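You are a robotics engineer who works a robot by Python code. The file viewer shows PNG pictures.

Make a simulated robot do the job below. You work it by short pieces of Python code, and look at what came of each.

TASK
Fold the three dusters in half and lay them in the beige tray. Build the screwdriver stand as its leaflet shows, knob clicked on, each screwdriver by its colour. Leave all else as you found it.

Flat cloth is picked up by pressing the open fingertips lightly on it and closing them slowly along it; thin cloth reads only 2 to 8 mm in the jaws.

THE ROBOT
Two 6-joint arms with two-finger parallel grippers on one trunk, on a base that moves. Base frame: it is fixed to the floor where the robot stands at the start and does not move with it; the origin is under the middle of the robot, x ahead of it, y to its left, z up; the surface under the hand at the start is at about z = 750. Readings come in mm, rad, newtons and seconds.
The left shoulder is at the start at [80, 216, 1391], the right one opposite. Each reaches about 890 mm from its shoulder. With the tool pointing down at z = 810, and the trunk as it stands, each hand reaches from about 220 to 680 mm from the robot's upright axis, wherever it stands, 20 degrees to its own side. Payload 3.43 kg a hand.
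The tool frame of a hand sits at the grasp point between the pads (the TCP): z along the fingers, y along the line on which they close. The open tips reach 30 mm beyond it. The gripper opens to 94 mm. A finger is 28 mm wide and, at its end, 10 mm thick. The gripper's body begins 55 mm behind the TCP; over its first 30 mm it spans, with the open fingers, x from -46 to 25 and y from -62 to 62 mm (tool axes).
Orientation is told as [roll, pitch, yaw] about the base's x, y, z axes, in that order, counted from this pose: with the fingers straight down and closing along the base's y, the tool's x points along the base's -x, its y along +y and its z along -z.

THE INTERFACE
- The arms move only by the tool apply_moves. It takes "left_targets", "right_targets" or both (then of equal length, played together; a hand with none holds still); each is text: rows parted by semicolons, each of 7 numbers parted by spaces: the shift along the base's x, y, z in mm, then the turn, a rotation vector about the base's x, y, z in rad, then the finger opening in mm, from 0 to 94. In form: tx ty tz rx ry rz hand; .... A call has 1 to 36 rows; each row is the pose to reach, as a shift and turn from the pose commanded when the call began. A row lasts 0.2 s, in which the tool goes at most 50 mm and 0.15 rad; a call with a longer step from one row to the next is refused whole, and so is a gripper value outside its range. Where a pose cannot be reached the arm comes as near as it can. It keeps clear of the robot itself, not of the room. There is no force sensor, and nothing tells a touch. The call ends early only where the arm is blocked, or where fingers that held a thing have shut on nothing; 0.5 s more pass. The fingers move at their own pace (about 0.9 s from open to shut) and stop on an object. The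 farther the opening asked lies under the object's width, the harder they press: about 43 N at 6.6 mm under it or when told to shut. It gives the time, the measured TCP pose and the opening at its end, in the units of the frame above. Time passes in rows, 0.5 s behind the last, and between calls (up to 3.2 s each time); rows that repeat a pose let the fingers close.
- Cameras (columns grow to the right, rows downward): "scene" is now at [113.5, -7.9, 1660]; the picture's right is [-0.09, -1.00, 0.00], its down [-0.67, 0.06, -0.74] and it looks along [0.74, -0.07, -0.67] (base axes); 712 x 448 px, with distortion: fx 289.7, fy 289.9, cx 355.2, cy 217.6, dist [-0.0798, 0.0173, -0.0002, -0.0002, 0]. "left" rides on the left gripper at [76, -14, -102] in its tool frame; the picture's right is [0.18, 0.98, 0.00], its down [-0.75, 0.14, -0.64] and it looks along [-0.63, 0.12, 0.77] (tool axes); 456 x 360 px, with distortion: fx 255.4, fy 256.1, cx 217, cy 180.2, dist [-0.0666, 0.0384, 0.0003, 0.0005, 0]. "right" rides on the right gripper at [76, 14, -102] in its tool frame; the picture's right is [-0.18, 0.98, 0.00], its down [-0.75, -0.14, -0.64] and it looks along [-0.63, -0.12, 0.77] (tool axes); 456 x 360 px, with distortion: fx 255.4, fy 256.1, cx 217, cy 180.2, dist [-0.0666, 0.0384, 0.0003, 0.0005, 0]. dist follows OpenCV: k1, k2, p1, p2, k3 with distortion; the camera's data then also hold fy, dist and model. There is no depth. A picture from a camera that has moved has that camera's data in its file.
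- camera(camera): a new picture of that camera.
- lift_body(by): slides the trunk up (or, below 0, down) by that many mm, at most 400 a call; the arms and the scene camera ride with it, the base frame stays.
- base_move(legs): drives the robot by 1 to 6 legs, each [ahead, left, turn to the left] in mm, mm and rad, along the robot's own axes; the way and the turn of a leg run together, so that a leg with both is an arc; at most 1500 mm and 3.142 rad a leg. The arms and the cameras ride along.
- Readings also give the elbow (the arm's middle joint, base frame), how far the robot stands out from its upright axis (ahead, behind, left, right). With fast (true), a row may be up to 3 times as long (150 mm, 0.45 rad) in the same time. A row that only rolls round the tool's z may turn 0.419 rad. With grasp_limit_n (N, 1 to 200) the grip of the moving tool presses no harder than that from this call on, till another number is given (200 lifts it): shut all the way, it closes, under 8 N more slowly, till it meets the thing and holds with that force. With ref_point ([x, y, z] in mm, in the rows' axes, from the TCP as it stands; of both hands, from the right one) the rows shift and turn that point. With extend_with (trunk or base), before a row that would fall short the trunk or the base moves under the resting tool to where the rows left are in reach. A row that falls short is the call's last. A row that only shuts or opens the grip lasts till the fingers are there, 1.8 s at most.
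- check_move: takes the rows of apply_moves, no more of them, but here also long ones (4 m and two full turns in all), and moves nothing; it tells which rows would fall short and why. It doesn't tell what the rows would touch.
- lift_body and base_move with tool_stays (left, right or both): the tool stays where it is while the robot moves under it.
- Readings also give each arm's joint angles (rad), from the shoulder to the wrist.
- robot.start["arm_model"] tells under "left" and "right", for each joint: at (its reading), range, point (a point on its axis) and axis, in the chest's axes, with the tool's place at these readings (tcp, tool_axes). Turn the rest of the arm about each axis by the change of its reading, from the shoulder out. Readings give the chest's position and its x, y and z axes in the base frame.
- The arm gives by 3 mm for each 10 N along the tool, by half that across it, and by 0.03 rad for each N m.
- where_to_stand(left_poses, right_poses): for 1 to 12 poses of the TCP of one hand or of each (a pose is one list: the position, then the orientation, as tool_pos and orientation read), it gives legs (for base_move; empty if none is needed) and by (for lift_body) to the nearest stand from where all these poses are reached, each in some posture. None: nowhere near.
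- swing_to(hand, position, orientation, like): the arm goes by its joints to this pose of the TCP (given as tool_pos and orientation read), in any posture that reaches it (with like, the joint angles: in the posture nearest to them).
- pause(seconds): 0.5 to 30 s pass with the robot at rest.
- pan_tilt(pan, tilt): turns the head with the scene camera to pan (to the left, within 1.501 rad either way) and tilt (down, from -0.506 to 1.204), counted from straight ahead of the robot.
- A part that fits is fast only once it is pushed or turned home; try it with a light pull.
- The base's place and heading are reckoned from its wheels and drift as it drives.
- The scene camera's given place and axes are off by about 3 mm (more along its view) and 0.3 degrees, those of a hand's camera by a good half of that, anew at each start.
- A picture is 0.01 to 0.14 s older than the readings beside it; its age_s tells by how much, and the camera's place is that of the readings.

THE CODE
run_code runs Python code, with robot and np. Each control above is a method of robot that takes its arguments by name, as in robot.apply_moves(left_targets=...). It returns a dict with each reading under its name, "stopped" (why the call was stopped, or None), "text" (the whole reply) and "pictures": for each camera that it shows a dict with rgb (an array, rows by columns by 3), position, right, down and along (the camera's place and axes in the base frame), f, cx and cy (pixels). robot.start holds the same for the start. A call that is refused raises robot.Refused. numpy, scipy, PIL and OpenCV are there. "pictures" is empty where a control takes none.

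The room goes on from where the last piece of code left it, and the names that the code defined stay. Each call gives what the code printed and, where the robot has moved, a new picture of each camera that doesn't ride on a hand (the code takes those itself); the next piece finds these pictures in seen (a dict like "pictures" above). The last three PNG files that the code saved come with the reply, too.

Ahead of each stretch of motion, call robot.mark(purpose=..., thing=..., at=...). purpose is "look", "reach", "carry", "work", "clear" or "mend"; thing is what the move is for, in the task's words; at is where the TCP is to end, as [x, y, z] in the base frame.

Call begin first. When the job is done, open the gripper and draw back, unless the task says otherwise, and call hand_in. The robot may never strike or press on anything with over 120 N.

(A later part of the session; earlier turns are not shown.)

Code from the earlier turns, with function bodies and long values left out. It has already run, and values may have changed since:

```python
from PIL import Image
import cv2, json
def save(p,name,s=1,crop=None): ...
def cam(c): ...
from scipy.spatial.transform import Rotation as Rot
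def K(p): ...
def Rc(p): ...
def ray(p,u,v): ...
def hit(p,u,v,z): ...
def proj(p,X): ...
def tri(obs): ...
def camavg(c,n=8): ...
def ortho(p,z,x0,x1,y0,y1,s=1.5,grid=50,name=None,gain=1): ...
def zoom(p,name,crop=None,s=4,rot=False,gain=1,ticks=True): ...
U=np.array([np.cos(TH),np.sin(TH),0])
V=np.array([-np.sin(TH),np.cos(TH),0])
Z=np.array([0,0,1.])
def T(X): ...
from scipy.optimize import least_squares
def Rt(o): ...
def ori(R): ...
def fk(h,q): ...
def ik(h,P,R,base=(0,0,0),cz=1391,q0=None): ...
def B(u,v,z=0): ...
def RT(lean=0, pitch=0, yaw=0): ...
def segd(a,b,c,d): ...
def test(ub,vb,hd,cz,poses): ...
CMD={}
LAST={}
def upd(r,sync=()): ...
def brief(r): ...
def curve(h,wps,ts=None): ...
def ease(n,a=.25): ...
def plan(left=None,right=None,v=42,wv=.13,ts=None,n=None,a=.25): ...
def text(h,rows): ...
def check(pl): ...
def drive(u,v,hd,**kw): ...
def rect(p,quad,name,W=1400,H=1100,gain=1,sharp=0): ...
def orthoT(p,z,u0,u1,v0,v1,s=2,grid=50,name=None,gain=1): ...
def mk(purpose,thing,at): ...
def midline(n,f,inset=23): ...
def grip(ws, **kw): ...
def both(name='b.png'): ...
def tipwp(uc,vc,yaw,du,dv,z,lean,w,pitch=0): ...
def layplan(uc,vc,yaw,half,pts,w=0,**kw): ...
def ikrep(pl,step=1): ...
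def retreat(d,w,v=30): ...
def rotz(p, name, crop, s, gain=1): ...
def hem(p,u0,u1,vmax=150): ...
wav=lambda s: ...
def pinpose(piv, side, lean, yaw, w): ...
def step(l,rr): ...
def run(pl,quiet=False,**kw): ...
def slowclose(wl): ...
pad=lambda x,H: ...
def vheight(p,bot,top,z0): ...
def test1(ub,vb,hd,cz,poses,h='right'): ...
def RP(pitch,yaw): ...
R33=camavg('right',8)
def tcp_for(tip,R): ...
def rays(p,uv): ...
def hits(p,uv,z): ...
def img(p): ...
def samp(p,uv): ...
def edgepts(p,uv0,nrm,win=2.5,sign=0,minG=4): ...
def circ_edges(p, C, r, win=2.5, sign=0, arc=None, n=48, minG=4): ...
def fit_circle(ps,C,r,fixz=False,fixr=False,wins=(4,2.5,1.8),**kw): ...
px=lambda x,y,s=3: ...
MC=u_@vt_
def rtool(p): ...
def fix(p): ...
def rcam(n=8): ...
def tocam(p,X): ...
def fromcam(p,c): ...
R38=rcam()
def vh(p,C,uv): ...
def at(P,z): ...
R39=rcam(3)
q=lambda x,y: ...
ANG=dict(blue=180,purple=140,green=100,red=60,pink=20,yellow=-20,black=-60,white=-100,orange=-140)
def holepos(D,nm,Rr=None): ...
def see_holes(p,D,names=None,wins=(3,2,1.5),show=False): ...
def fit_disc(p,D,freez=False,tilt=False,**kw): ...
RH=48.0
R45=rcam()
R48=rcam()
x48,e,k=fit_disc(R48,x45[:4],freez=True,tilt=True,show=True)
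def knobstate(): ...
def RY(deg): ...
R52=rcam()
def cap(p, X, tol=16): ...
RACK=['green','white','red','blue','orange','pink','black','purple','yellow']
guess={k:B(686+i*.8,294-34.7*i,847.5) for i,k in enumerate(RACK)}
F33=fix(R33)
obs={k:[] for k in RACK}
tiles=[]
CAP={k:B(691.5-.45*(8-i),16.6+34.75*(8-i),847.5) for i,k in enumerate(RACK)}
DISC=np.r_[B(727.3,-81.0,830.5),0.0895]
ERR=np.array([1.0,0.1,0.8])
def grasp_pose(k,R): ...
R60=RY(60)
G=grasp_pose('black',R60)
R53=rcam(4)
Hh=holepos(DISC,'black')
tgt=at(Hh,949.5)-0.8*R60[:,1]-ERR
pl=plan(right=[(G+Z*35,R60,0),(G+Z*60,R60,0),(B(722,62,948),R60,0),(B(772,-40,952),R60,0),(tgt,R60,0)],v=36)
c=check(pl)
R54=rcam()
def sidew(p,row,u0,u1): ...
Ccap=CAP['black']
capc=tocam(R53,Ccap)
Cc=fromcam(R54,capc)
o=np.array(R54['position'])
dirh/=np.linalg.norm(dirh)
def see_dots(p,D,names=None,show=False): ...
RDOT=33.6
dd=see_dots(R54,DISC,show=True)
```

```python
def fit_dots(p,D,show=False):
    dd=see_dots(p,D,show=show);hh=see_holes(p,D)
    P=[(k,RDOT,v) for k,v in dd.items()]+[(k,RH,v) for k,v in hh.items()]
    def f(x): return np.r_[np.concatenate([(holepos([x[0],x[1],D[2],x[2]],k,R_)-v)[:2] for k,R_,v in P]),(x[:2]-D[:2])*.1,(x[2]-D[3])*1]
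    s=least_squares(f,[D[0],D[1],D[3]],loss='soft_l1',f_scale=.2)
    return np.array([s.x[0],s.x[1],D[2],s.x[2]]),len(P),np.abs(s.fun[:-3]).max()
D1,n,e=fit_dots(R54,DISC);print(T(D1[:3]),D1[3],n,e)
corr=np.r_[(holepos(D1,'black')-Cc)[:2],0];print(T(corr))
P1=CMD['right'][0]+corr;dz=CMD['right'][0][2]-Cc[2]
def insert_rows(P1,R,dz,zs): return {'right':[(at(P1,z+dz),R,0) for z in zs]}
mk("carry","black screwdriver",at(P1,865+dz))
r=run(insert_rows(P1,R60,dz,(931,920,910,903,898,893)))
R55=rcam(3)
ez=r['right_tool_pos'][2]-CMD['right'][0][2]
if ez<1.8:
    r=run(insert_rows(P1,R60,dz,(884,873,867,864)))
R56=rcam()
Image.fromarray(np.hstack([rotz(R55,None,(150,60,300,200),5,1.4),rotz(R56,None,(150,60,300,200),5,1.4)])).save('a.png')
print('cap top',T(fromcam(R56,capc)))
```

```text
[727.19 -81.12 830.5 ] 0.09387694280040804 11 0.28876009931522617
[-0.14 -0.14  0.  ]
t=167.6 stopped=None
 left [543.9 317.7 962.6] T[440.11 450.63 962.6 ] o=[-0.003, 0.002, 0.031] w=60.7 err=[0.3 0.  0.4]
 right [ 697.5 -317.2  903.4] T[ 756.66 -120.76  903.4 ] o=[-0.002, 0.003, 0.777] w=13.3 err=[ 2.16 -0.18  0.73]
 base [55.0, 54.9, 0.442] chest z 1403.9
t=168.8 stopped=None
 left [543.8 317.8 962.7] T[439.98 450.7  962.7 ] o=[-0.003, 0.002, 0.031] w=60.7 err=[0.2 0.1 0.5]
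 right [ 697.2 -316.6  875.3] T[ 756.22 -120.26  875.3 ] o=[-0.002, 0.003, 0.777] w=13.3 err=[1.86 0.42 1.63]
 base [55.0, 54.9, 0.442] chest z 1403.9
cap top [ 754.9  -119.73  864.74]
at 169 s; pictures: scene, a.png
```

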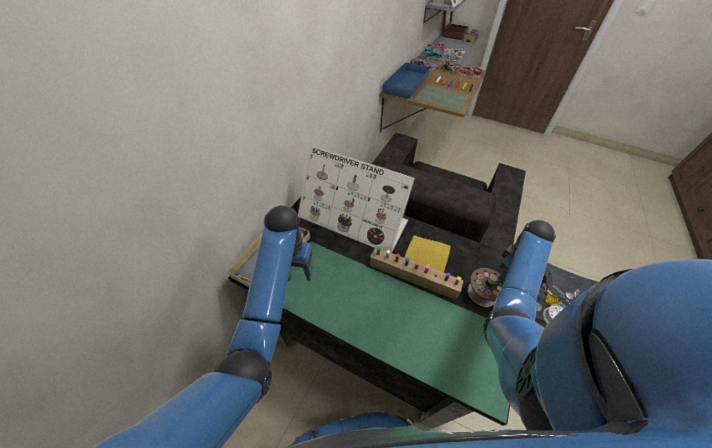

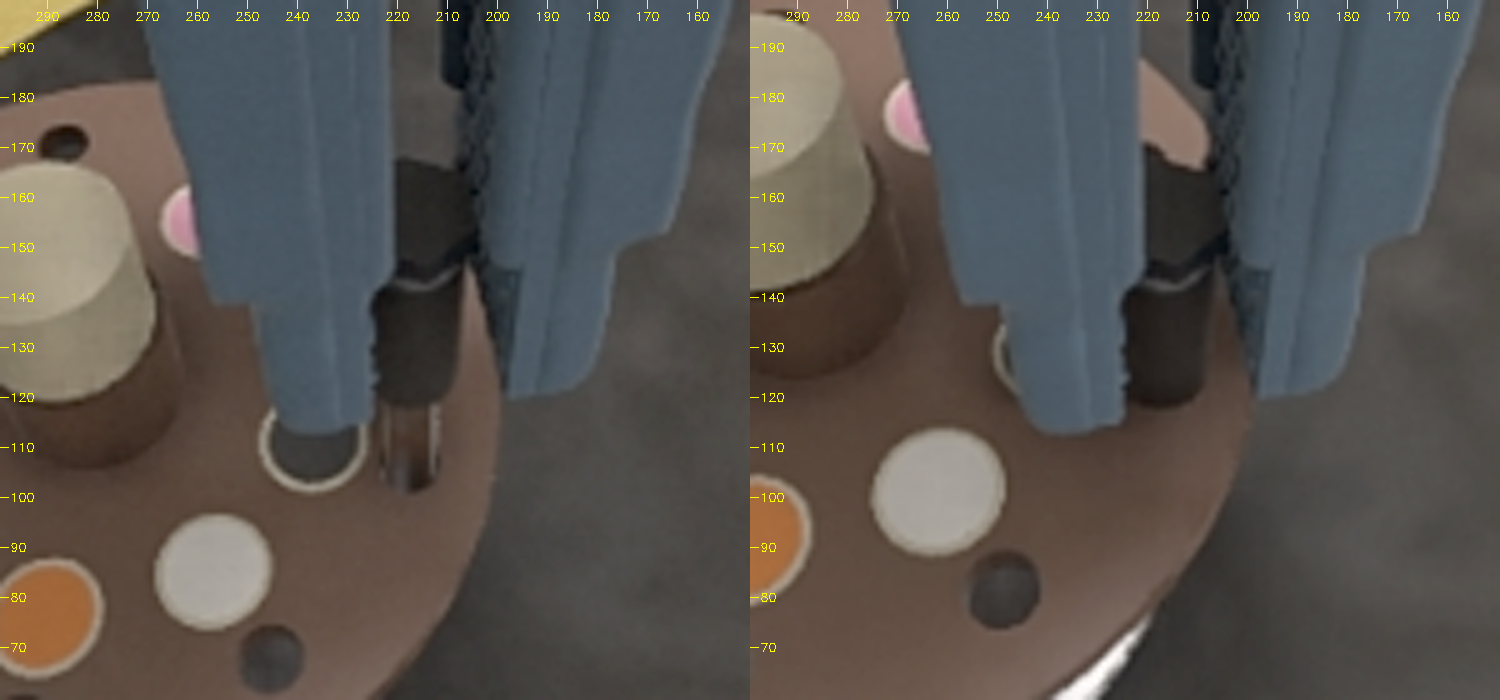

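```python
for p in (R53,R54):
    Cx=fromcam(p,capc)-Z*34.4
    Ch,rh,e,n=fit_circle([p],Cx,5.5,fixz=True,fixr=True,arc=(-65,65),wins=(2.5,1.5),minG=2);print('handle end',(Ch-Cx)@p['R'],e,n)
HREF=(Ch-Cx)@p['R']
DISC=D1;INRACK=[k for k in RACK if k!='black'];INDISC=['black']
def obstacles(skip=()):
    o=[(k,CAP[k],7.5) for k in INRACK if k not in skip]+[(k,at(holepos(DISC,k),865),7.5) for k in INDISC if k not in skip]
    return o+[('knob',at(DISC[:3],870.5),13)]
def clearance(rows,carry=False,skip=()):
    P=np.array([CMD['right'][0]]*2+[r_[0] for r_ in rows]+[rows[-1][0]])+ERR
    Rs=[CMD['right'][1]]*2+[r_[1] for r_ in rows]+[rows[-1][1]];W=np.array([CMD['right'][2]]*2+[r_[2] for r_ in rows]+[rows[-1][2]]);W=np.maximum(W,13)
    yaw=np.unwrap([np.arctan2(R_[1,1],R_[0,1]) for R_ in Rs]);t=np.arange(0,len(P)-1,.1)
    Y=np.array([np.interp(t,np.arange(len(P)),c) for c in (*P.T,yaw,W)]).T
    from scipy.ndimage import uniform_filter1d
    best={}
    for YY in (Y,uniform_filter1d(Y,13,axis=0,mode='nearest')):
        for x,y,z,a,w in YY:
            ey=np.array([np.cos(a),np.sin(a)]);ex=np.array([ey[1],-ey[0]])
            for k,C,rad in obstacles(skip):
                d=C[:2]-[x,y];dx=abs(d@ex);dy=abs(d@ey);c=[]
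                for zt,th in((z-30,11),(z-5,18)):
                    h=np.hypot(max(dx-14.5,0),max(dy-w/2-th,w/2-dy,0))-rad;v=zt-C[2];c.append(max(h,v) if min(h,v)<0 else np.hypot(h,v))
                if carry:
                    h=np.hypot(dx,dy)-rad-3.5;v=z-99-C[2];c.append(max(h,v) if min(h,v)<0 else np.hypot(h,v))
                best[k]=min(best.get(k,1e9),*c)
            if carry and np.hypot(*(DISC[:2]-[x,y]))<66: best['plate']=min(best.get('plate',1e9),z-99-830.5)
    return sorted([(round(float(v),1),k) for k,v in best.items()])[:3]
def to_pick(k,psi):
    R=RY(psi);G=grasp_pose(k,R);P0,R0_,w0=CMD['right']
    a=P0+Z*36;b=G+Z*34
    rows=[(P0+Z*10,R0_,w0),(P0+Z*25,R0_,w0),(a,R0_,w0)]
    old=CMD['right'];CMD['right']=rows[-1]
    m=(a+b)/2;m[2]=918
    rows+=plan(right=[(m,Rot.from_rotvec(Rot.from_matrix(R@R0_.T).as_rotvec()/2).as_matrix()@R0_,26),(b,R,26)],v=46,a=.2)['right'];CMD['right']=old
    rows+=[(G+Z*20,R,26),(G+Z*7,R,26),(G,R,26)]
    return {'right':rows}
def to_hole(k,psi,via,zc=950):
    R=RY(psi);P0,R0_,_=CMD['right'];tgt=at(holepos(DISC,k),941)-.8*R[:,1]-ERR-np.array([.8,0,0])
    rows=[(P0+Z*h,R0_,0) for h in (10,28,50)]
    old=CMD['right'];CMD['right']=rows[-1];rv=Rot.from_matrix(R@R0_.T).as_rotvec()
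    wps=[(B(*v_[:2],v_[2] if len(v_)>2 else zc),Rot.from_rotvec(rv*(i+.5)/(len(via)+.5)).as_matrix()@R0_,0) for i,v_ in enumerate(via)]+[(tgt,R,0)]
    rows+=plan(right=[(P0+Z*66,R0_,0)]+wps,v=42,a=.15)['right'];CMD['right']=old
    return {'right':rows}
def release(k):
    mk("clear",k+" screwdriver",CMD['right'][0]+Z*36);grip({'right':[21]},quiet=True)
def fetch(k,psi_pick,psi_put,via,prev):
    pl=to_pick(k,psi_pick);cl=clearance(pl['right'],skip=(k,prev));print('to rack',len(pl['right']),cl);assert cl[0][0]>2.5
    assert 'every row' in check(pl)['text']
    old=CMD['right'];CMD['right']=(*pl['right'][-1][:2],0);p2=to_hole(k,psi_put,via);cl=clearance(p2['right'],True,skip=(k,));CMD['right']=old;print('to disc',len(p2['right']),cl);assert cl[0][0]>4
    assert 'every row' in check({'right':pl['right'][-1:]+p2['right']})['text']
    mk("reach",k+" screwdriver",pl['right'][-1][0]);run(pl,quiet=True)
    r=grip({'right':[0]},quiet=True);print('width',r['right_gripper_width'],T(np.array(r['right_tool_pos'])));assert 11<r['right_gripper_width']<15.5
    pg=rcam(4);INRACK.remove(k)
    Ch,rh,e,n=fit_circle([pg],CAP[k]-Z*34.4,5.5,fixz=True,fixr=True,arc=(-65,65),wins=(3,2,1.5),minG=2);Cin=Ch+Z*34.4-pg['R']@HREF
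    print('in hand vs rack model (tool xy)',((Cin-CAP[k])@pg['R'])[:2],'e %.2f'%e,n)
    mk("carry",k+" screwdriver",p2['right'][-1][0]);r=run(p2,quiet=True)
    return pg,tocam(pg,Cin)
def aim(k,pg,cc):
    global DISC
    p=rcam();D1,n,e=fit_dots(p,DISC);print('disc',T(D1[:3]),'%.3f'%D1[3],n,'%.2f'%e);DISC=D1
    Cc=fromcam(p,cc);Ch,rh,e,n=fit_circle([p],Cc-Z*34.4,5.5,fixz=True,fixr=True,arc=(-65,65),wins=(2,1.5),minG=2)
    print('handle now (tool xy)',((Ch+Z*34.4-p['R']@HREF-Cc)@p['R'])[:2],'e %.2f'%e,n)
    corr=np.r_[(holepos(DISC,k)-Cc)[:2],0];print('corr',T(corr))
    z=rotz(p,None,(170,55,270,175),7,1.4)
    for X,col in((Cc-Z*86.8,(0,255,0)),(holepos(DISC,k),(255,0,255))):
        u,v=proj(p,X)[0];cv2.drawMarker(z,(int((269.5-u)*7),int((174.5-v)*7)),col,cv2.MARKER_CROSS,7,1)
    Image.fromarray(np.hstack([rotz(pg,None,(170,55,270,175),7,1.4),z])).save('a.png')
    return dict(k=k,P1=CMD['right'][0]+corr,dz=CMD['right'][0][2]-Cc[2],R=CMD['right'][1],cc=cc,p=p)
release('black')
pg,cc=fetch('white',60,35,[(668,215,945),(660,60,948),(668,-85,946),(695,-122,944)],'black')
A=aim('white',pg,cc)
```

```text
handle end [-0.1   0.04 -0.  ] 0.0869435094509945 [48]
handle end [-0.11  0.05 -0.  ] 0.07921172652866382 [48]
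to rack 17 [(3.8, 'knob'), (7.9, 'green'), (7.9, 'red')]
17 rows: every row is in reach
to disc 18 [(3.3, 'red'), (7.9, 'green'), (11.5, 'plate')]
Traceback (most recent call last):
  File "code81", line 71, in <module>
    pg,cc=fetch('white',60,35,[(668,215,945),(660,60,948),(668,-85,946),(695,-122,944)],'black')
          ~~~~~^^^^^^^^^^^^^^^^^^^^^^^^^^^^^^^^^^^^^^^^^^^^^^^^^^^^^^^^^^^^^^^^^^^^^^^^^^^^^^^^^
  File "code81", line 50, in fetch
    old=CMD['right'];CMD['right']=(*pl['right'][-1][:2],0);p2=to_hole(k,psi_put,via);cl=clearance(p2['right'],True,skip=(k,));CMD['right']=old;print('to disc',len(p2['right']),cl);assert cl[0][0]>4
                                                                                                                                                                                           ^^^^^^^^^^
AssertionError
at 170 s; pictures: scene
```

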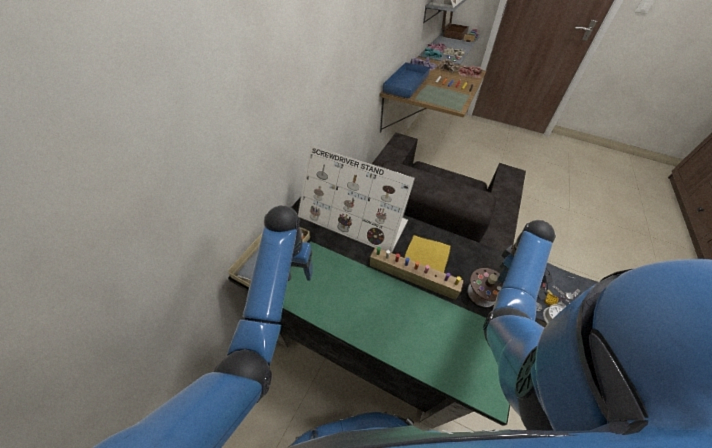

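```python
def to_pick(k,psi):
    R=RY(psi);G=grasp_pose(k,R);P0,R0_,w0=CMD['right']
    a=P0+Z*42;b=G+Z*36
    rows=[(P0+Z*12,R0_,w0),(P0+Z*29,R0_,w0),(a,R0_,w0)]
    old=CMD['right'];CMD['right']=rows[-1]
    m=(a+b)/2;m[2]=920
    rows+=plan(right=[(m,Rot.from_rotvec(Rot.from_matrix(R@R0_.T).as_rotvec()/2).as_matrix()@R0_,26),(b,R,26)],v=46,a=.2)['right'];CMD['right']=old
    rows+=[(G+Z*21,R,26),(G+Z*7,R,26),(G,R,26)]
    return {'right':rows}
def to_hole(k,psi,via,zc=950):
    R=RY(psi);P0,R0_,_=CMD['right'];tgt=at(holepos(DISC,k),941)-.8*R[:,1]-ERR-np.array([.8,0,0])
    rows=[(P0+Z*h,R0_,0) for h in (10,30,56,82)]
    old=CMD['right'];CMD['right']=rows[-1];rv=Rot.from_matrix(R@R0_.T).as_rotvec()
    wps=[(B(*v_[:2],v_[2] if len(v_)>2 else zc),Rot.from_rotvec(rv*(i+.5)/(len(via)+.5)).as_matrix()@R0_,0) for i,v_ in enumerate(via)]+[(tgt,R,0)]
    rows+=plan(right=wps,v=42,a=.15)['right'];CMD['right']=old
    return {'right':rows}
pg,cc=fetch('white',60,35,[(692,248,958),(692,30,958),(692,-85,948),(703,-115,944)],'black')
A=aim('white',pg,cc)
```

```text
to rack 17 [(3.8, 'knob'), (7.9, 'green'), (7.9, 'red')]
17 rows: every row is in reach
to disc 18 [(7.9, 'green'), (7.9, 'red'), (11.2, 'yellow')]
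19 rows: every row is in reach
width 13.3 [689.44 259.95 857.3 ]
in hand vs rack model (tool xy) [-0.01  1.54] e 0.21 [46]
disc [726.91 -80.39 830.5 ] 0.098 8 0.13
handle now (tool xy) [-0.76  0.19] e 0.34 [42]
corr [ 1.22 -0.11  0.  ]
at 179 s; pictures: scene, a.png
```

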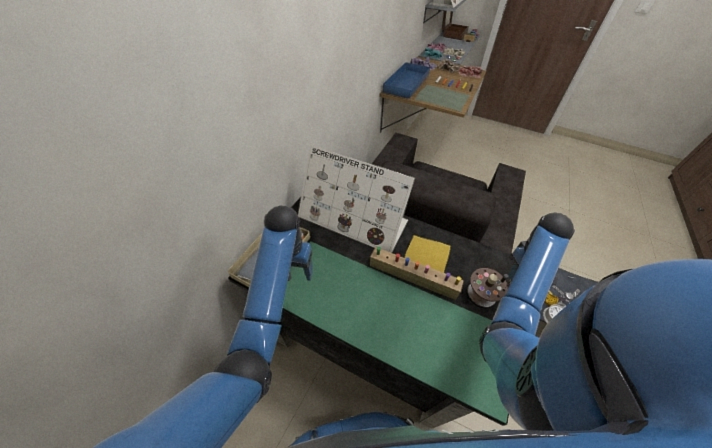

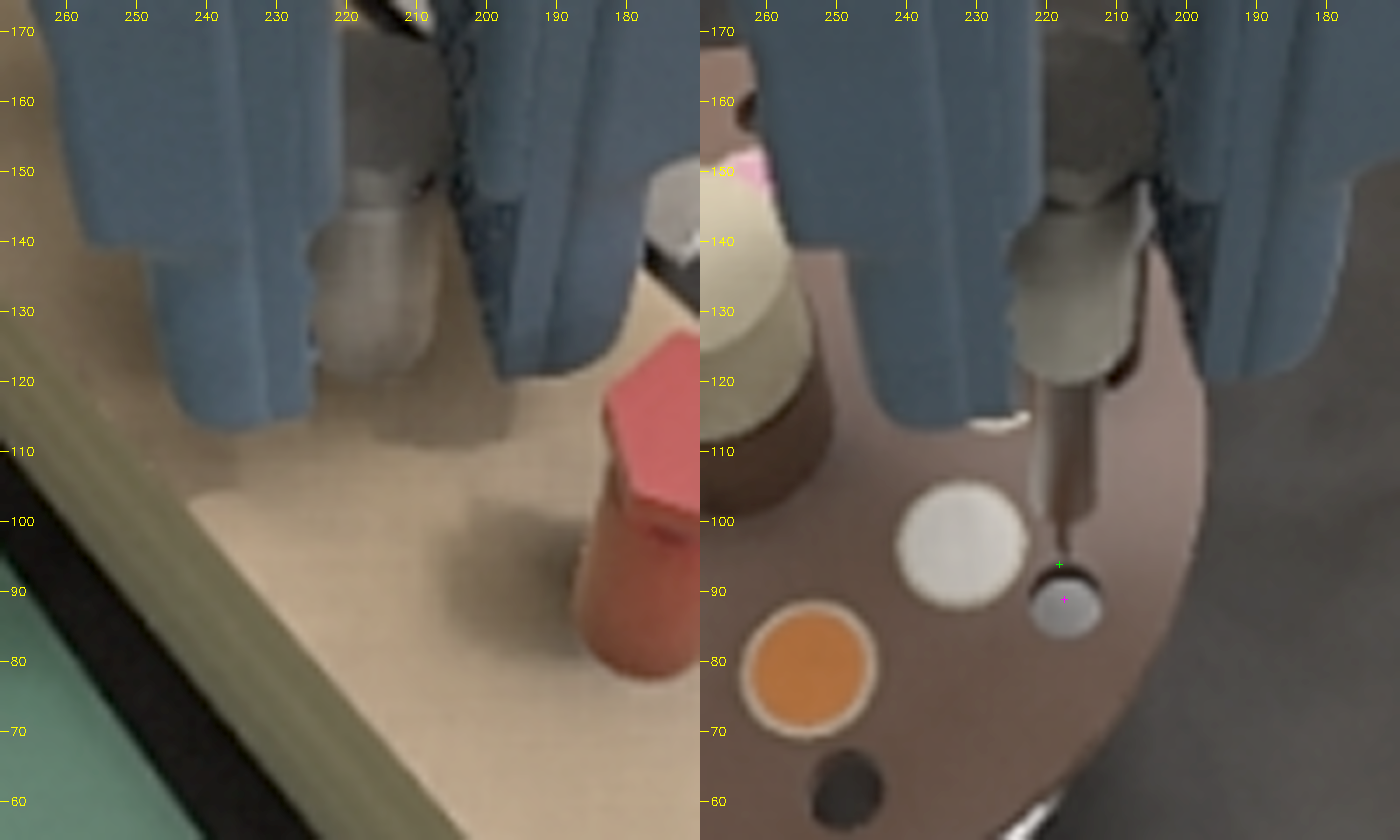

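```python
YREF=(MC.T@capc)[1];print(YREF,(MC.T@cc))
def aim(k,pg,cc,p=None):
    global DISC
    p=p or rcam();D1,n,e=fit_dots(p,DISC);print('disc',T(D1[:3]),'%.3f'%D1[3],n,'%.2f'%e);DISC=D1
    Cc=fromcam(p,cc);Ch,rh,e,n=fit_circle([p],Cc-Z*34.4,5.5,fixz=True,fixr=True,arc=(-55,55),wins=(2,1.5),minG=2)
    d=(Ch+Z*34.4-p['R']@HREF-Cc)@p['R'];print('handle now (tool xy)',d[:2],'e %.2f'%e,n)
    t=MC.T@cc;t[0]+=d[0];t[1]=YREF;cc=MC@t;Cc=fromcam(p,cc)
    corr=np.r_[(holepos(DISC,k)-Cc)[:2],0];print('corr',T(corr))
    z=rotz(p,None,(170,55,270,175),7,1.4)
    for X,col in((Cc-Z*86.8,(0,255,0)),(holepos(DISC,k),(255,0,255))):
        u,v=proj(p,X)[0];cv2.drawMarker(z,(int((269.5-u)*7),int((174.5-v)*7)),col,cv2.MARKER_CROSS,7,1)
    Image.fromarray(np.hstack([rotz(pg,None,(170,55,270,175),7,1.4),z])).save('a.png')
    return dict(k=k,P1=CMD['right'][0]+corr,dz=CMD['right'][0][2]-Cc[2],R=CMD['right'][1],cc=cc,p=p,corr=corr)
def insert(A):
    k=A['k'];e0=LAST['right_tool_pos'][2]-CMD['right'][0][2]
    mk("carry",k+" screwdriver",at(A['P1'],865+A['dz']))
    r=run(insert_rows(A['P1'],A['R'],A['dz'],(925,914,905,899,893,883,873,867,864.6)),quiet=True)
    p=rcam(4);ez=r['right_tool_pos'][2]-CMD['right'][0][2]-e0;c=fromcam(p,A['cc'])
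    Ch,rh,e,n=fit_circle([p],c-Z*34.4,5.5,fixz=True,fixr=True,arc=(-55,55),wins=(2.5,1.5),minG=1.5)
    print(k,'seated: cap',T(c),'z give %.1f'%ez,'handle shift',((Ch+Z*34.4-p['R']@HREF-c)@p['R'])[:2],'e %.2f'%e,n)
    rotz(p,'b.png',(130,50,310,200),5,1.4)
    assert ez<2.0
    INDISC.append(k);return p
A=aim('white',pg,cc,A['p'])
p=insert(A)
```

```text
-14.491008451014755 [-75.4  -13.46 110.76]
disc [726.91 -80.39 830.5 ] 0.098 8 0.13
handle now (tool xy) [-0.84  0.82] e 0.26 [42]
corr [-0.06  0.26  0.  ]
white seated: cap [ 722.9  -128.28  864.83] z give 0.2 handle shift [-1.06 -0.41] e 0.07 [48]
at 181 s; pictures: scene, a.png, b.png
```

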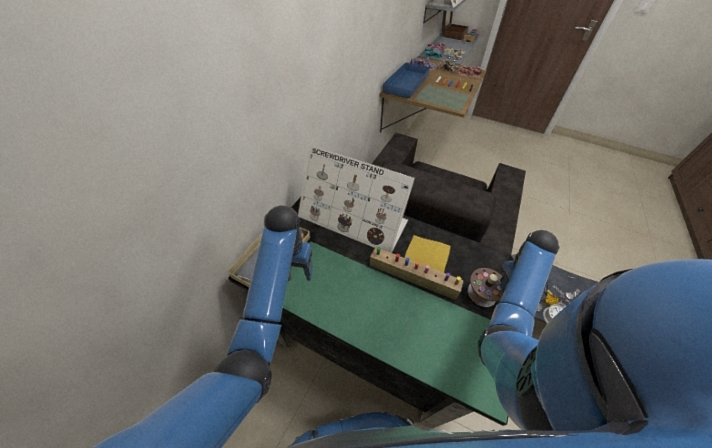

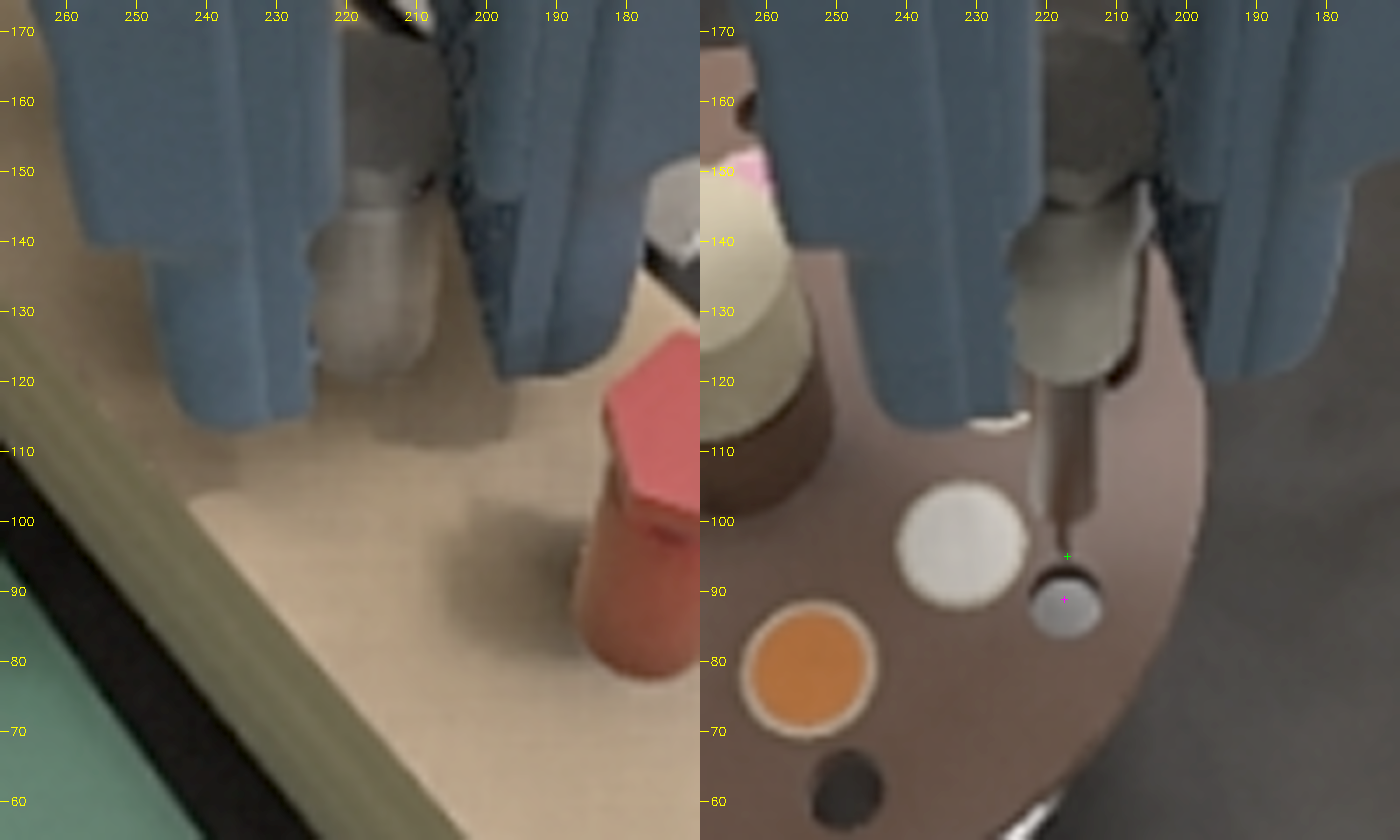

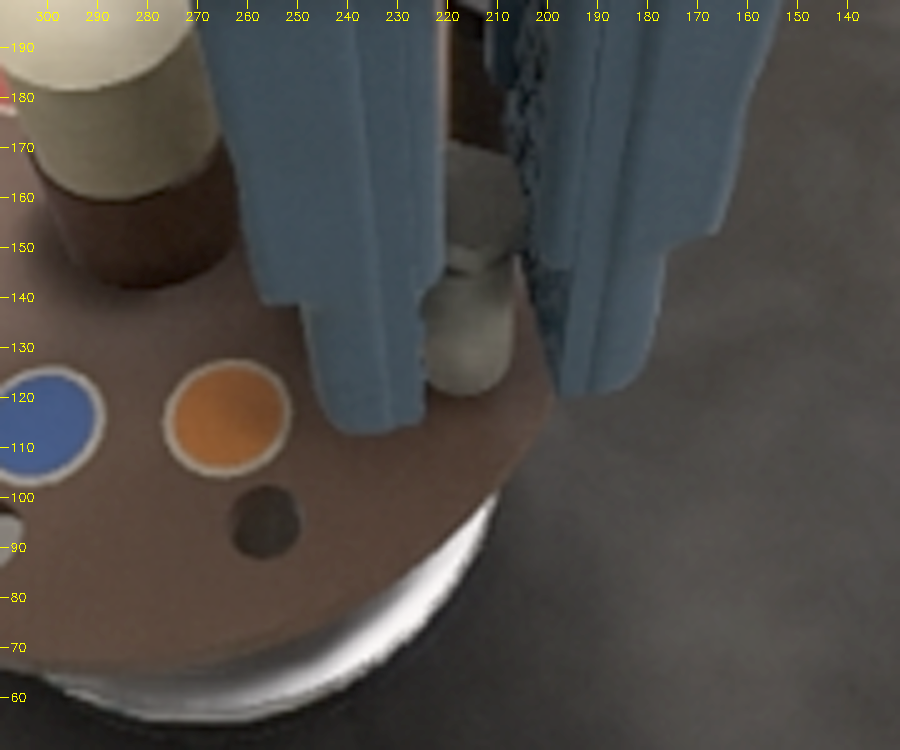

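```python
release('white')
pg,cc=fetch('orange',60,0,[(692,143,958),(692,25,958),(690,-70,948)],'white')
A=aim('orange',pg,cc)
```

```text
to rack 14 [(6.4, 'knob'), (7.9, 'blue'), (7.9, 'pink')]
14 rows: every row is in reach
to disc 17 [(7.9, 'blue'), (7.9, 'pink'), (11.2, 'yellow')]
18 rows: every row is in reach
width 13.3 [690.91 155.5  857.9 ]
in hand vs rack model (tool xy) [-0.6  0.1] e 0.08 [48]
disc [727.45 -79.62 830.5 ] 0.154 10 0.34
handle now (tool xy) [-0.07  0.16] e 0.04 [47]
corr [ 2.96 -1.27  0.  ]
at 190 s; pictures: scene, a.png
```

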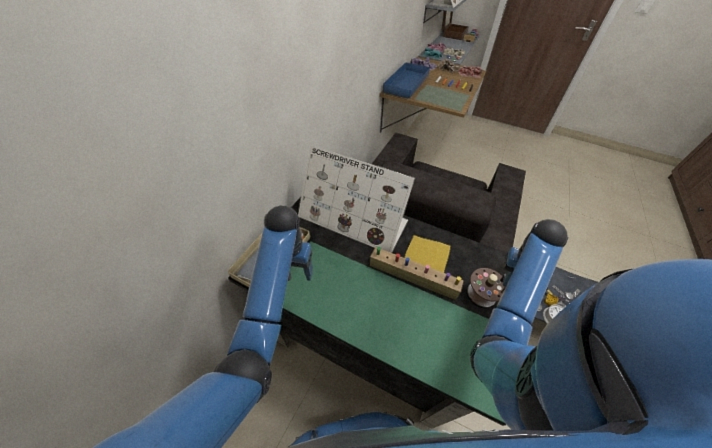

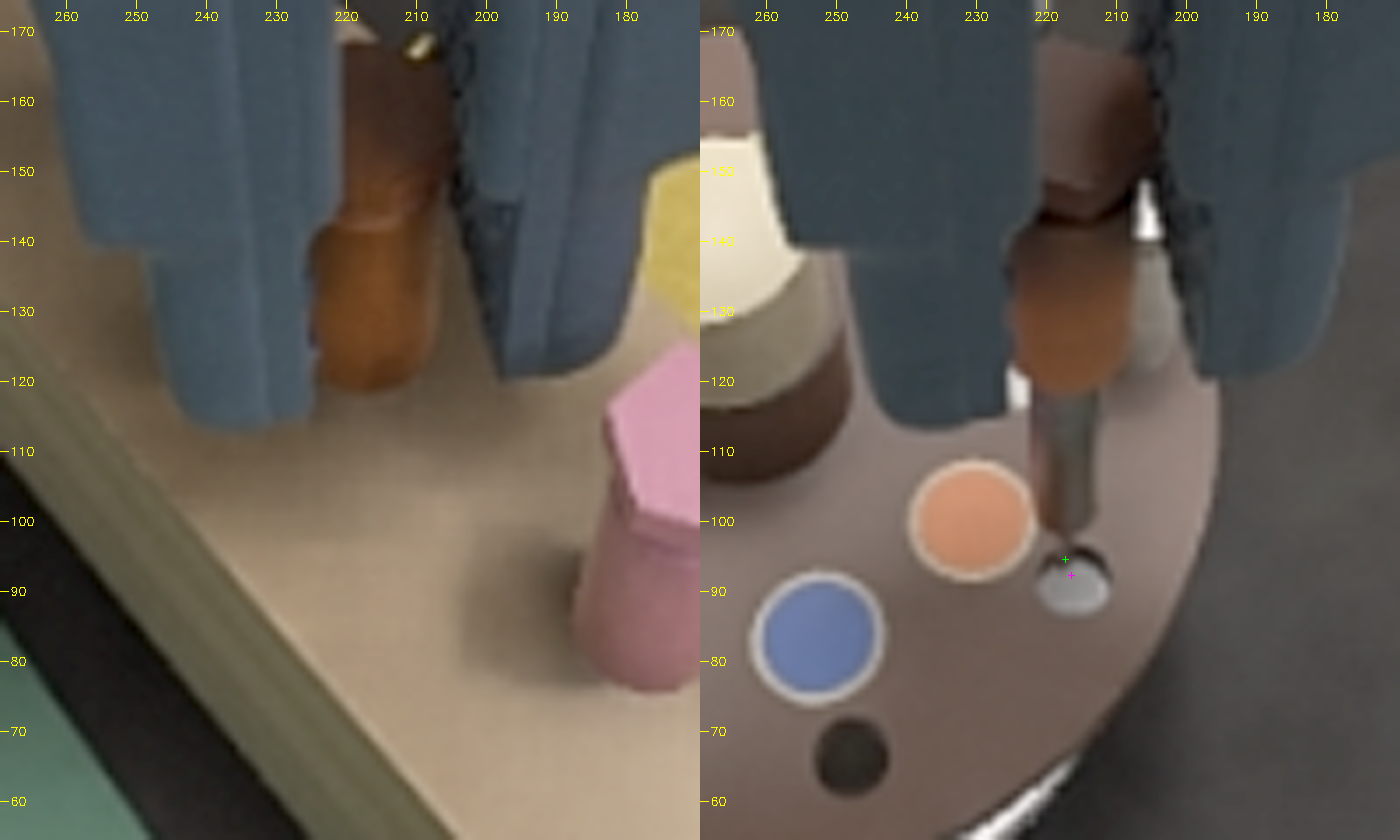

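```python
import inspect
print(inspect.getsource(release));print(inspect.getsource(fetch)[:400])
p=insert(A)
```

```text
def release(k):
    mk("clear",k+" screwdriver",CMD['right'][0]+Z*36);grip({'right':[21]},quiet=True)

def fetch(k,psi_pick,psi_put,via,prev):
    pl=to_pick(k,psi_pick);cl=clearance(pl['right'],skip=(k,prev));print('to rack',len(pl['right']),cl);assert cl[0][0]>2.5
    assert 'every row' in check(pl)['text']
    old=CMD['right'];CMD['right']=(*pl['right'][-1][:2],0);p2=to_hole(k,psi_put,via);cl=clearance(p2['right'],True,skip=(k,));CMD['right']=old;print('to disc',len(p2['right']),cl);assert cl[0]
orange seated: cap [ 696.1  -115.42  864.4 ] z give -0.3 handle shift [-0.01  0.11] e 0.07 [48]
at 192 s; pictures: scene, b.png
```

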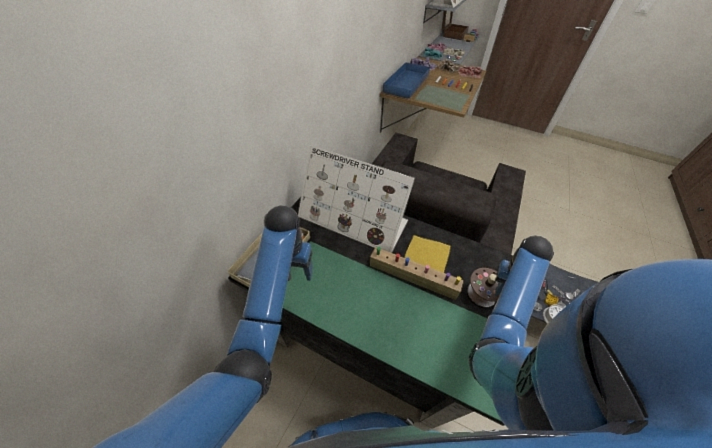

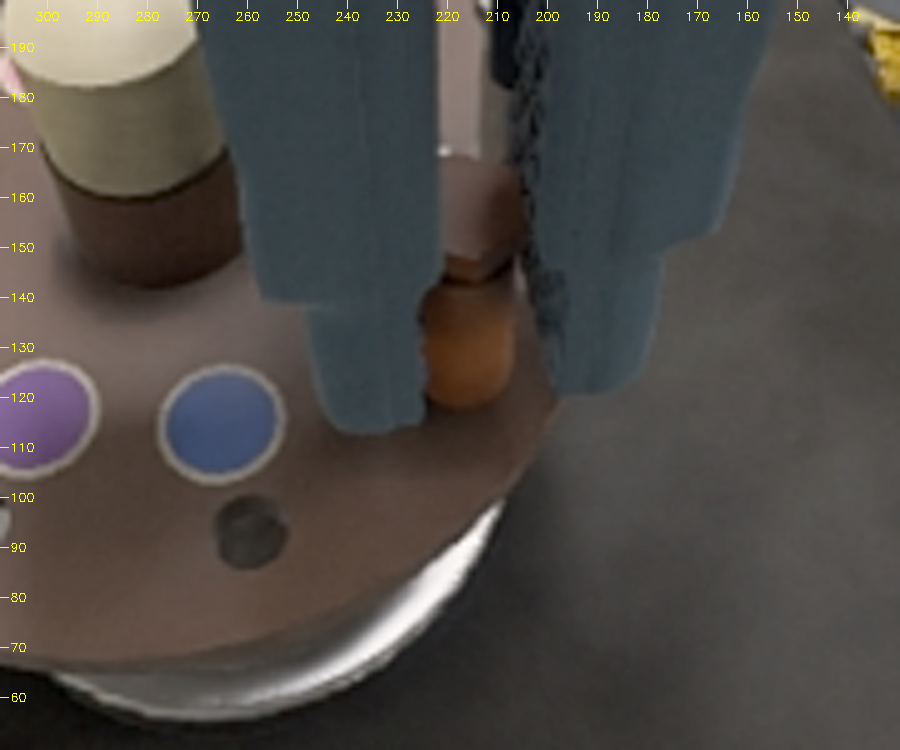

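```python
D1,n,e=fit_dots(p,DISC);print(T(D1[:3]),D1[3],n,e)
for k in ('black','white','orange','red','pink','yellow','blue','purple','green'): print(k,T(holepos(DISC,k)))
def dry(k,psi_pick,psi_put,via,prev):
    old=CMD['right'];CMD['right']=(old[0],old[1],21)
    pl=to_pick(k,psi_pick);c1=clearance(pl['right'],skip=(k,prev));t1='every row' in check(pl)['text']
    CMD['right']=(*pl['right'][-1][:2],0);p2=to_hole(k,psi_put,via);c2=clearance(p2['right'],True,skip=(k,));CMD['right']=old
    t2='every row' in check({'right':pl['right'][-1:]+p2['right']})['text']
    print(k,len(pl['right']),c1,t1,'|',len(p2['right']),c2,t2)
dry('red',60,64,[(692,213,958),(715,60,955),(740,10,948)],'orange')
dry('red',60,64,[(705,205,958),(740,10,948)],'orange')
```

```text
[727.97 -79.3  830.5 ] 0.15584644823174038 7 1.1239604023949141
black [ 757.54 -117.02  830.5 ]
white [ 726.46 -127.61  830.5 ]
orange [ 695.85 -115.75  830.5 ]
red [744.8  -34.87 830.5 ]
pink [769.51 -56.49 830.5 ]
yellow [774.54 -88.93 830.5 ]
blue [680.02 -86.98 830.5 ]
purple [686.39 -54.77 830.5 ]
green [711.97 -34.19 830.5 ]
17 rows: every row is in reach
14 rows: every row is in reach
red 17 [(6.6, 'knob'), (7.9, 'blue'), (8.9, 'white')] True | 13 [(7.9, 'blue'), (11.5, 'plate'), (11.8, 'pink')] True
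17 rows: every row is in reach
14 rows: every row is in reach
red 17 [(6.6, 'knob'), (7.9, 'blue'), (8.9, 'white')] True | 13 [(7.9, 'blue'), (11.5, 'plate'), (24.4, 'pink')] True
at 192 s; pictures: scene
```

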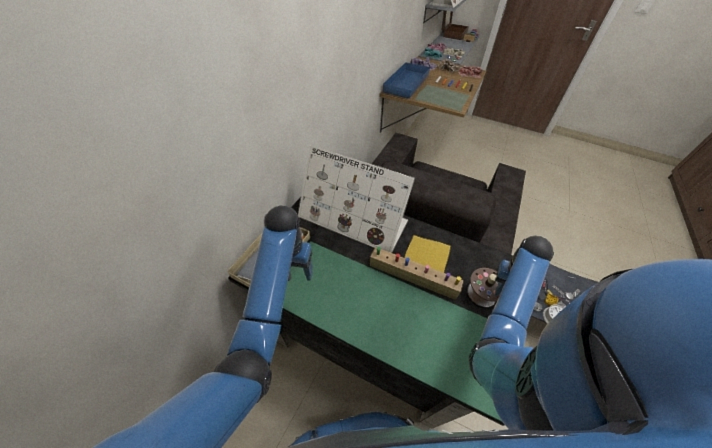

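```python
DISC=D1
release('orange');pg,cc=fetch('red',60,64,[(692,213,958),(715,60,955),(740,10,948)],'orange');A=aim('red',pg,cc)
```

```text
to rack 17 [(7.2, 'knob'), (7.9, 'blue'), (9.5, 'white')]
17 rows: every row is in reach
to disc 13 [(7.9, 'blue'), (11.5, 'plate'), (11.8, 'pink')]
14 rows: every row is in reach
width 13.3 [690.18 224.48 857.9 ]
in hand vs rack model (tool xy) [-0.63  0.26] e 0.05 [48]
disc [727.   -80.48 830.5 ] 0.153 10 0.27
handle now (tool xy) [-0.08 -0.34] e 0.13 [48]
corr [-0.17 -1.88  0.  ]
at 201 s; pictures: scene, a.png
```

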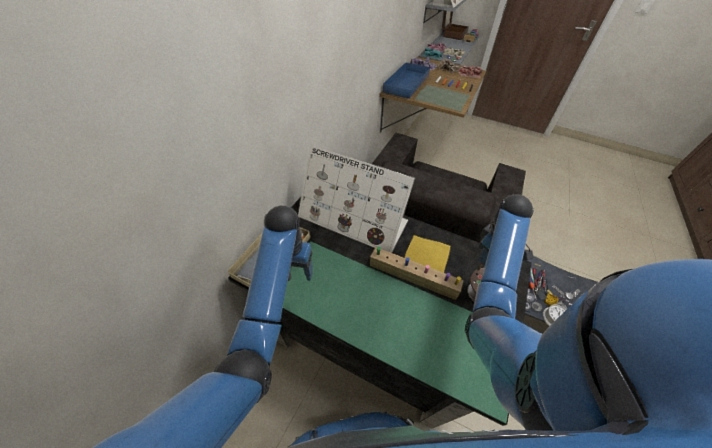

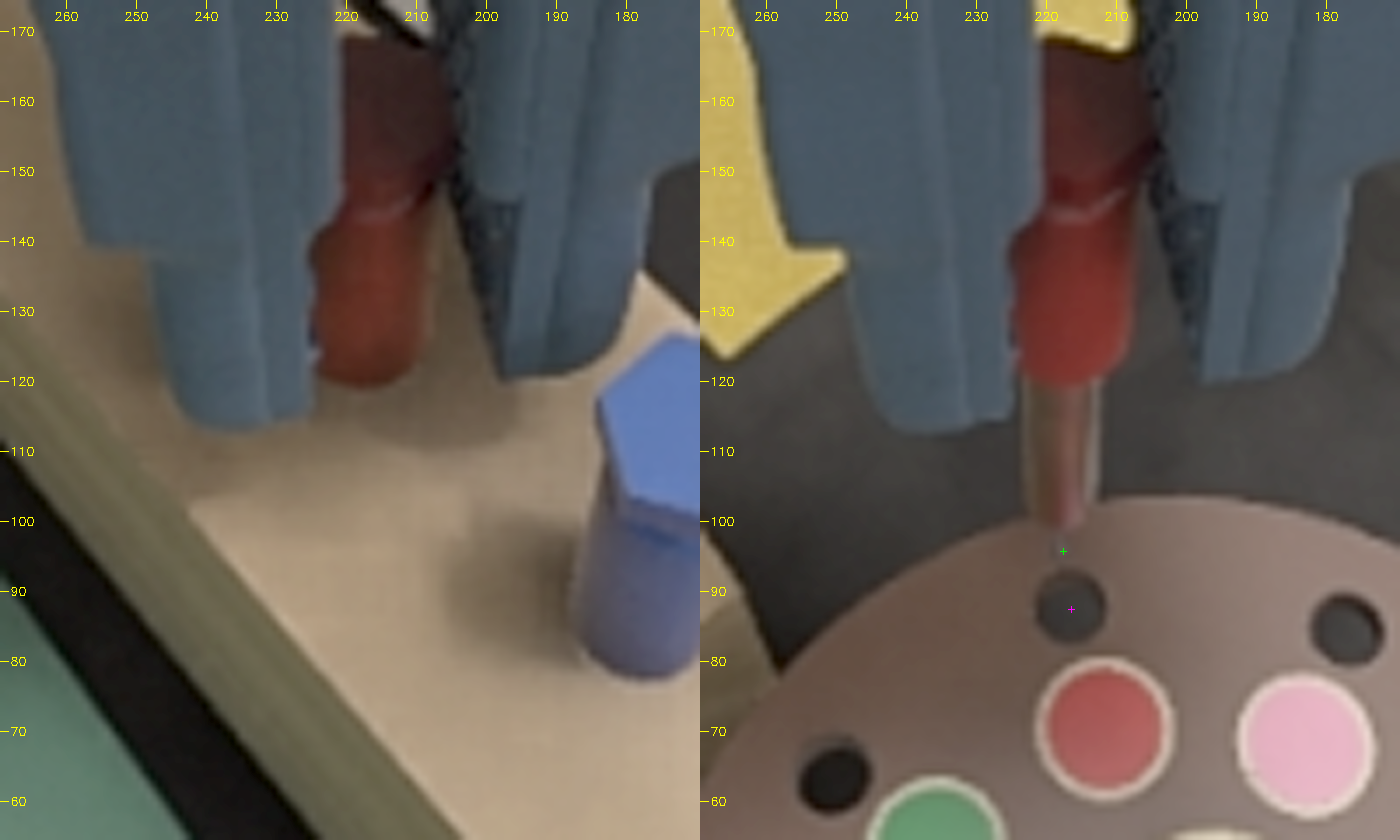

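```python
p=insert(A)
dry('pink',60,110,[(692,109,958),(735,30,955),(778,-25,948)],'red')
dry('pink',60,110,[(700,105,958),(778,-20,948)],'red')
dry('pink',60,100,[(700,105,958),(778,-20,948)],'red')
dry('pink',60,-16,[(700,105,958),(778,-20,948)],'red')
```

```text
red seated: cap [743.86 -35.9  864.45] z give -0.3 handle shift [ 1.12 -0.09] e 0.47 [47]
11 rows: every row is in reach
15 rows: every row is in reach
pink 11 [(20.4, 'knob'), (34.7, 'purple'), (38.4, 'blue')] True | 14 [(11.5, 'plate'), (20.2, 'purple'), (21.8, 'red')] True
11 rows: every row is in reach
17 rows: every row is in reach
pink 11 [(20.4, 'knob'), (34.7, 'purple'), (38.4, 'blue')] True | 16 [(11.5, 'plate'), (21.8, 'red'), (29.4, 'purple')] True
11 rows: every row is in reach
15 rows: every row is in reach
pink 11 [(20.4, 'knob'), (34.7, 'purple'), (38.4, 'blue')] True | 14 [(11.5, 'plate'), (21.9, 'red'), (29.6, 'purple')] True
11 rows: every row is in reach
19 rows: every row is in reach
pink 11 [(20.4, 'knob'), (34.7, 'purple'), (38.4, 'blue')] True | 18 [(11.5, 'plate'), (21.8, 'red'), (29.2, 'purple')] True
at 204 s; pictures: scene, b.png
```

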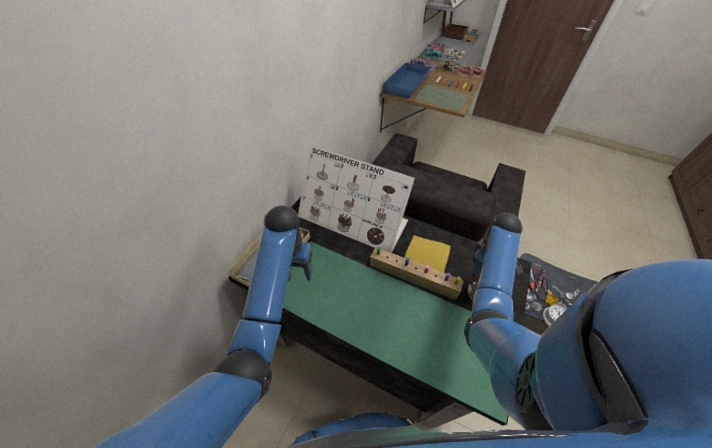

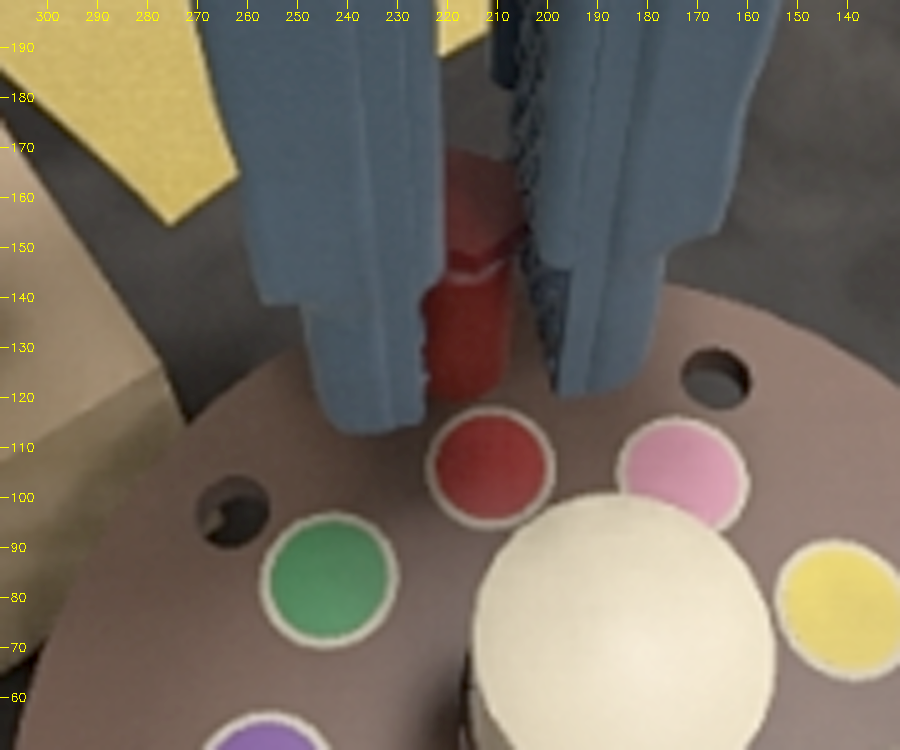

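```python
def seatclear(k,psi,extra=()):
    old=CMD['right'];keep=list(INDISC);INDISC.extend(extra)
    R=RY(psi);P=at(holepos(DISC,k),874.3)-.8*R[:,1]-ERR
    CMD['right']=(P,R,21)
    c=clearance([(P,R,21),(P+Z*20,R,21)],skip=(k,));CMD['right']=old;INDISC[:]=keep
    return c[0]
order=['pink','yellow','blue','purple','green']
for i,k in enumerate(order):
    print(k,[(psi,seatclear(k,psi,order[:i])) for psi in range(-30,130,10)])
```

```text
pink [(-30, (2.7, 'knob')), (-20, (5.4, 'knob')), (-10, (6.1, 'red')), (0, (2.7, 'red')), (10, (0.3, 'red')), (20, (0.7, 'red')), (30, (2.9, 'red')), (40, (4.2, 'red')), (50, (4.3, 'red')), (60, (4.0, 'red')), (70, (2.4, 'red')), (80, (0.3, 'red')), (90, (0.7, 'red')), (100, (3.6, 'red')), (110, (6.7, 'knob')), (120, (7.3, 'knob'))]
yellow [(-30, (0.3, 'pink')), (-20, (0.7, 'pink')), (-10, (0.8, 'black')), (0, (-1.2, 'black')), (10, (0.0, 'black')), (20, (3.6, 'black')), (30, (2.4, 'pink')), (40, (0.3, 'pink')), (50, (0.7, 'pink')), (60, (3.6, 'pink')), (70, (6.7, 'knob')), (80, (7.3, 'knob')), (90, (6.1, 'black')), (100, (2.7, 'black')), (110, (0.3, 'black')), (120, (0.7, 'black'))]
blue [(-30, (6.1, 'orange')), (-20, (2.7, 'orange')), (-10, (-0.6, 'orange')), (0, (-0.9, 'orange')), (10, (1.3, 'orange')), (20, (2.6, 'orange')), (30, (3.0, 'orange')), (40, (2.4, 'orange')), (50, (0.8, 'orange')), (60, (-1.2, 'orange')), (70, (0.0, 'orange')), (80, (3.2, 'knob')), (90, (5.1, 'knob')), (100, (5.7, 'knob')), (110, (4.8, 'knob')), (120, (2.7, 'knob'))]
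purple [(-30, (1.3, 'blue')), (-20, (2.6, 'blue')), (-10, (3.0, 'blue')), (0, (2.4, 'blue')), (10, (0.8, 'blue')), (20, (-1.2, 'blue')), (30, (0.0, 'blue')), (40, (3.2, 'knob')), (50, (5.1, 'knob')), (60, (5.7, 'knob')), (70, (4.8, 'knob')), (80, (2.7, 'knob')), (90, (2.7, 'knob')), (100, (5.4, 'knob')), (110, (6.1, 'blue')), (120, (2.7, 'blue'))]
green [(-30, (0.8, 'purple')), (-20, (-1.2, 'purple')), (-10, (0.0, 'purple')), (0, (3.2, 'knob')), (10, (5.1, 'knob')), (20, (5.7, 'knob')), (30, (4.8, 'knob')), (40, (2.7, 'knob')), (50, (-0.6, 'red')), (60, (-0.9, 'red')), (70, (1.3, 'red')), (80, (2.6, 'red')), (90, (0.3, 'purple')), (100, (0.7, 'purple')), (110, (0.8, 'red')), (120, (-1.2, 'red'))]
at 204 s; pictures: none, as the robot has not moved
```

```python
release('red');pg,cc=fetch('pink',64,114,[(694,109,958),(735,30,955),(778,-25,948)],'red');A=aim('pink',pg,cc)
```

```text
to rack 11 [(20.4, 'knob'), (35.2, 'purple'), (40.4, 'blue')]
11 rows: every row is in reach
to disc 14 [(11.5, 'plate'), (21.1, 'purple'), (21.7, 'red')]
15 rows: every row is in reach
width 13.3 [690.68 120.9  857.5 ]
in hand vs rack model (tool xy) [0.1  0.47] e 0.06 [48]
disc [727.82 -81.39 830.5 ] 0.003 3 0.09
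handle now (tool xy) [ 0.01 -0.07] e 0.11 [48]
corr [ 4.82 -7.17  0.  ]
at 217 s; pictures: scene, a.png
```

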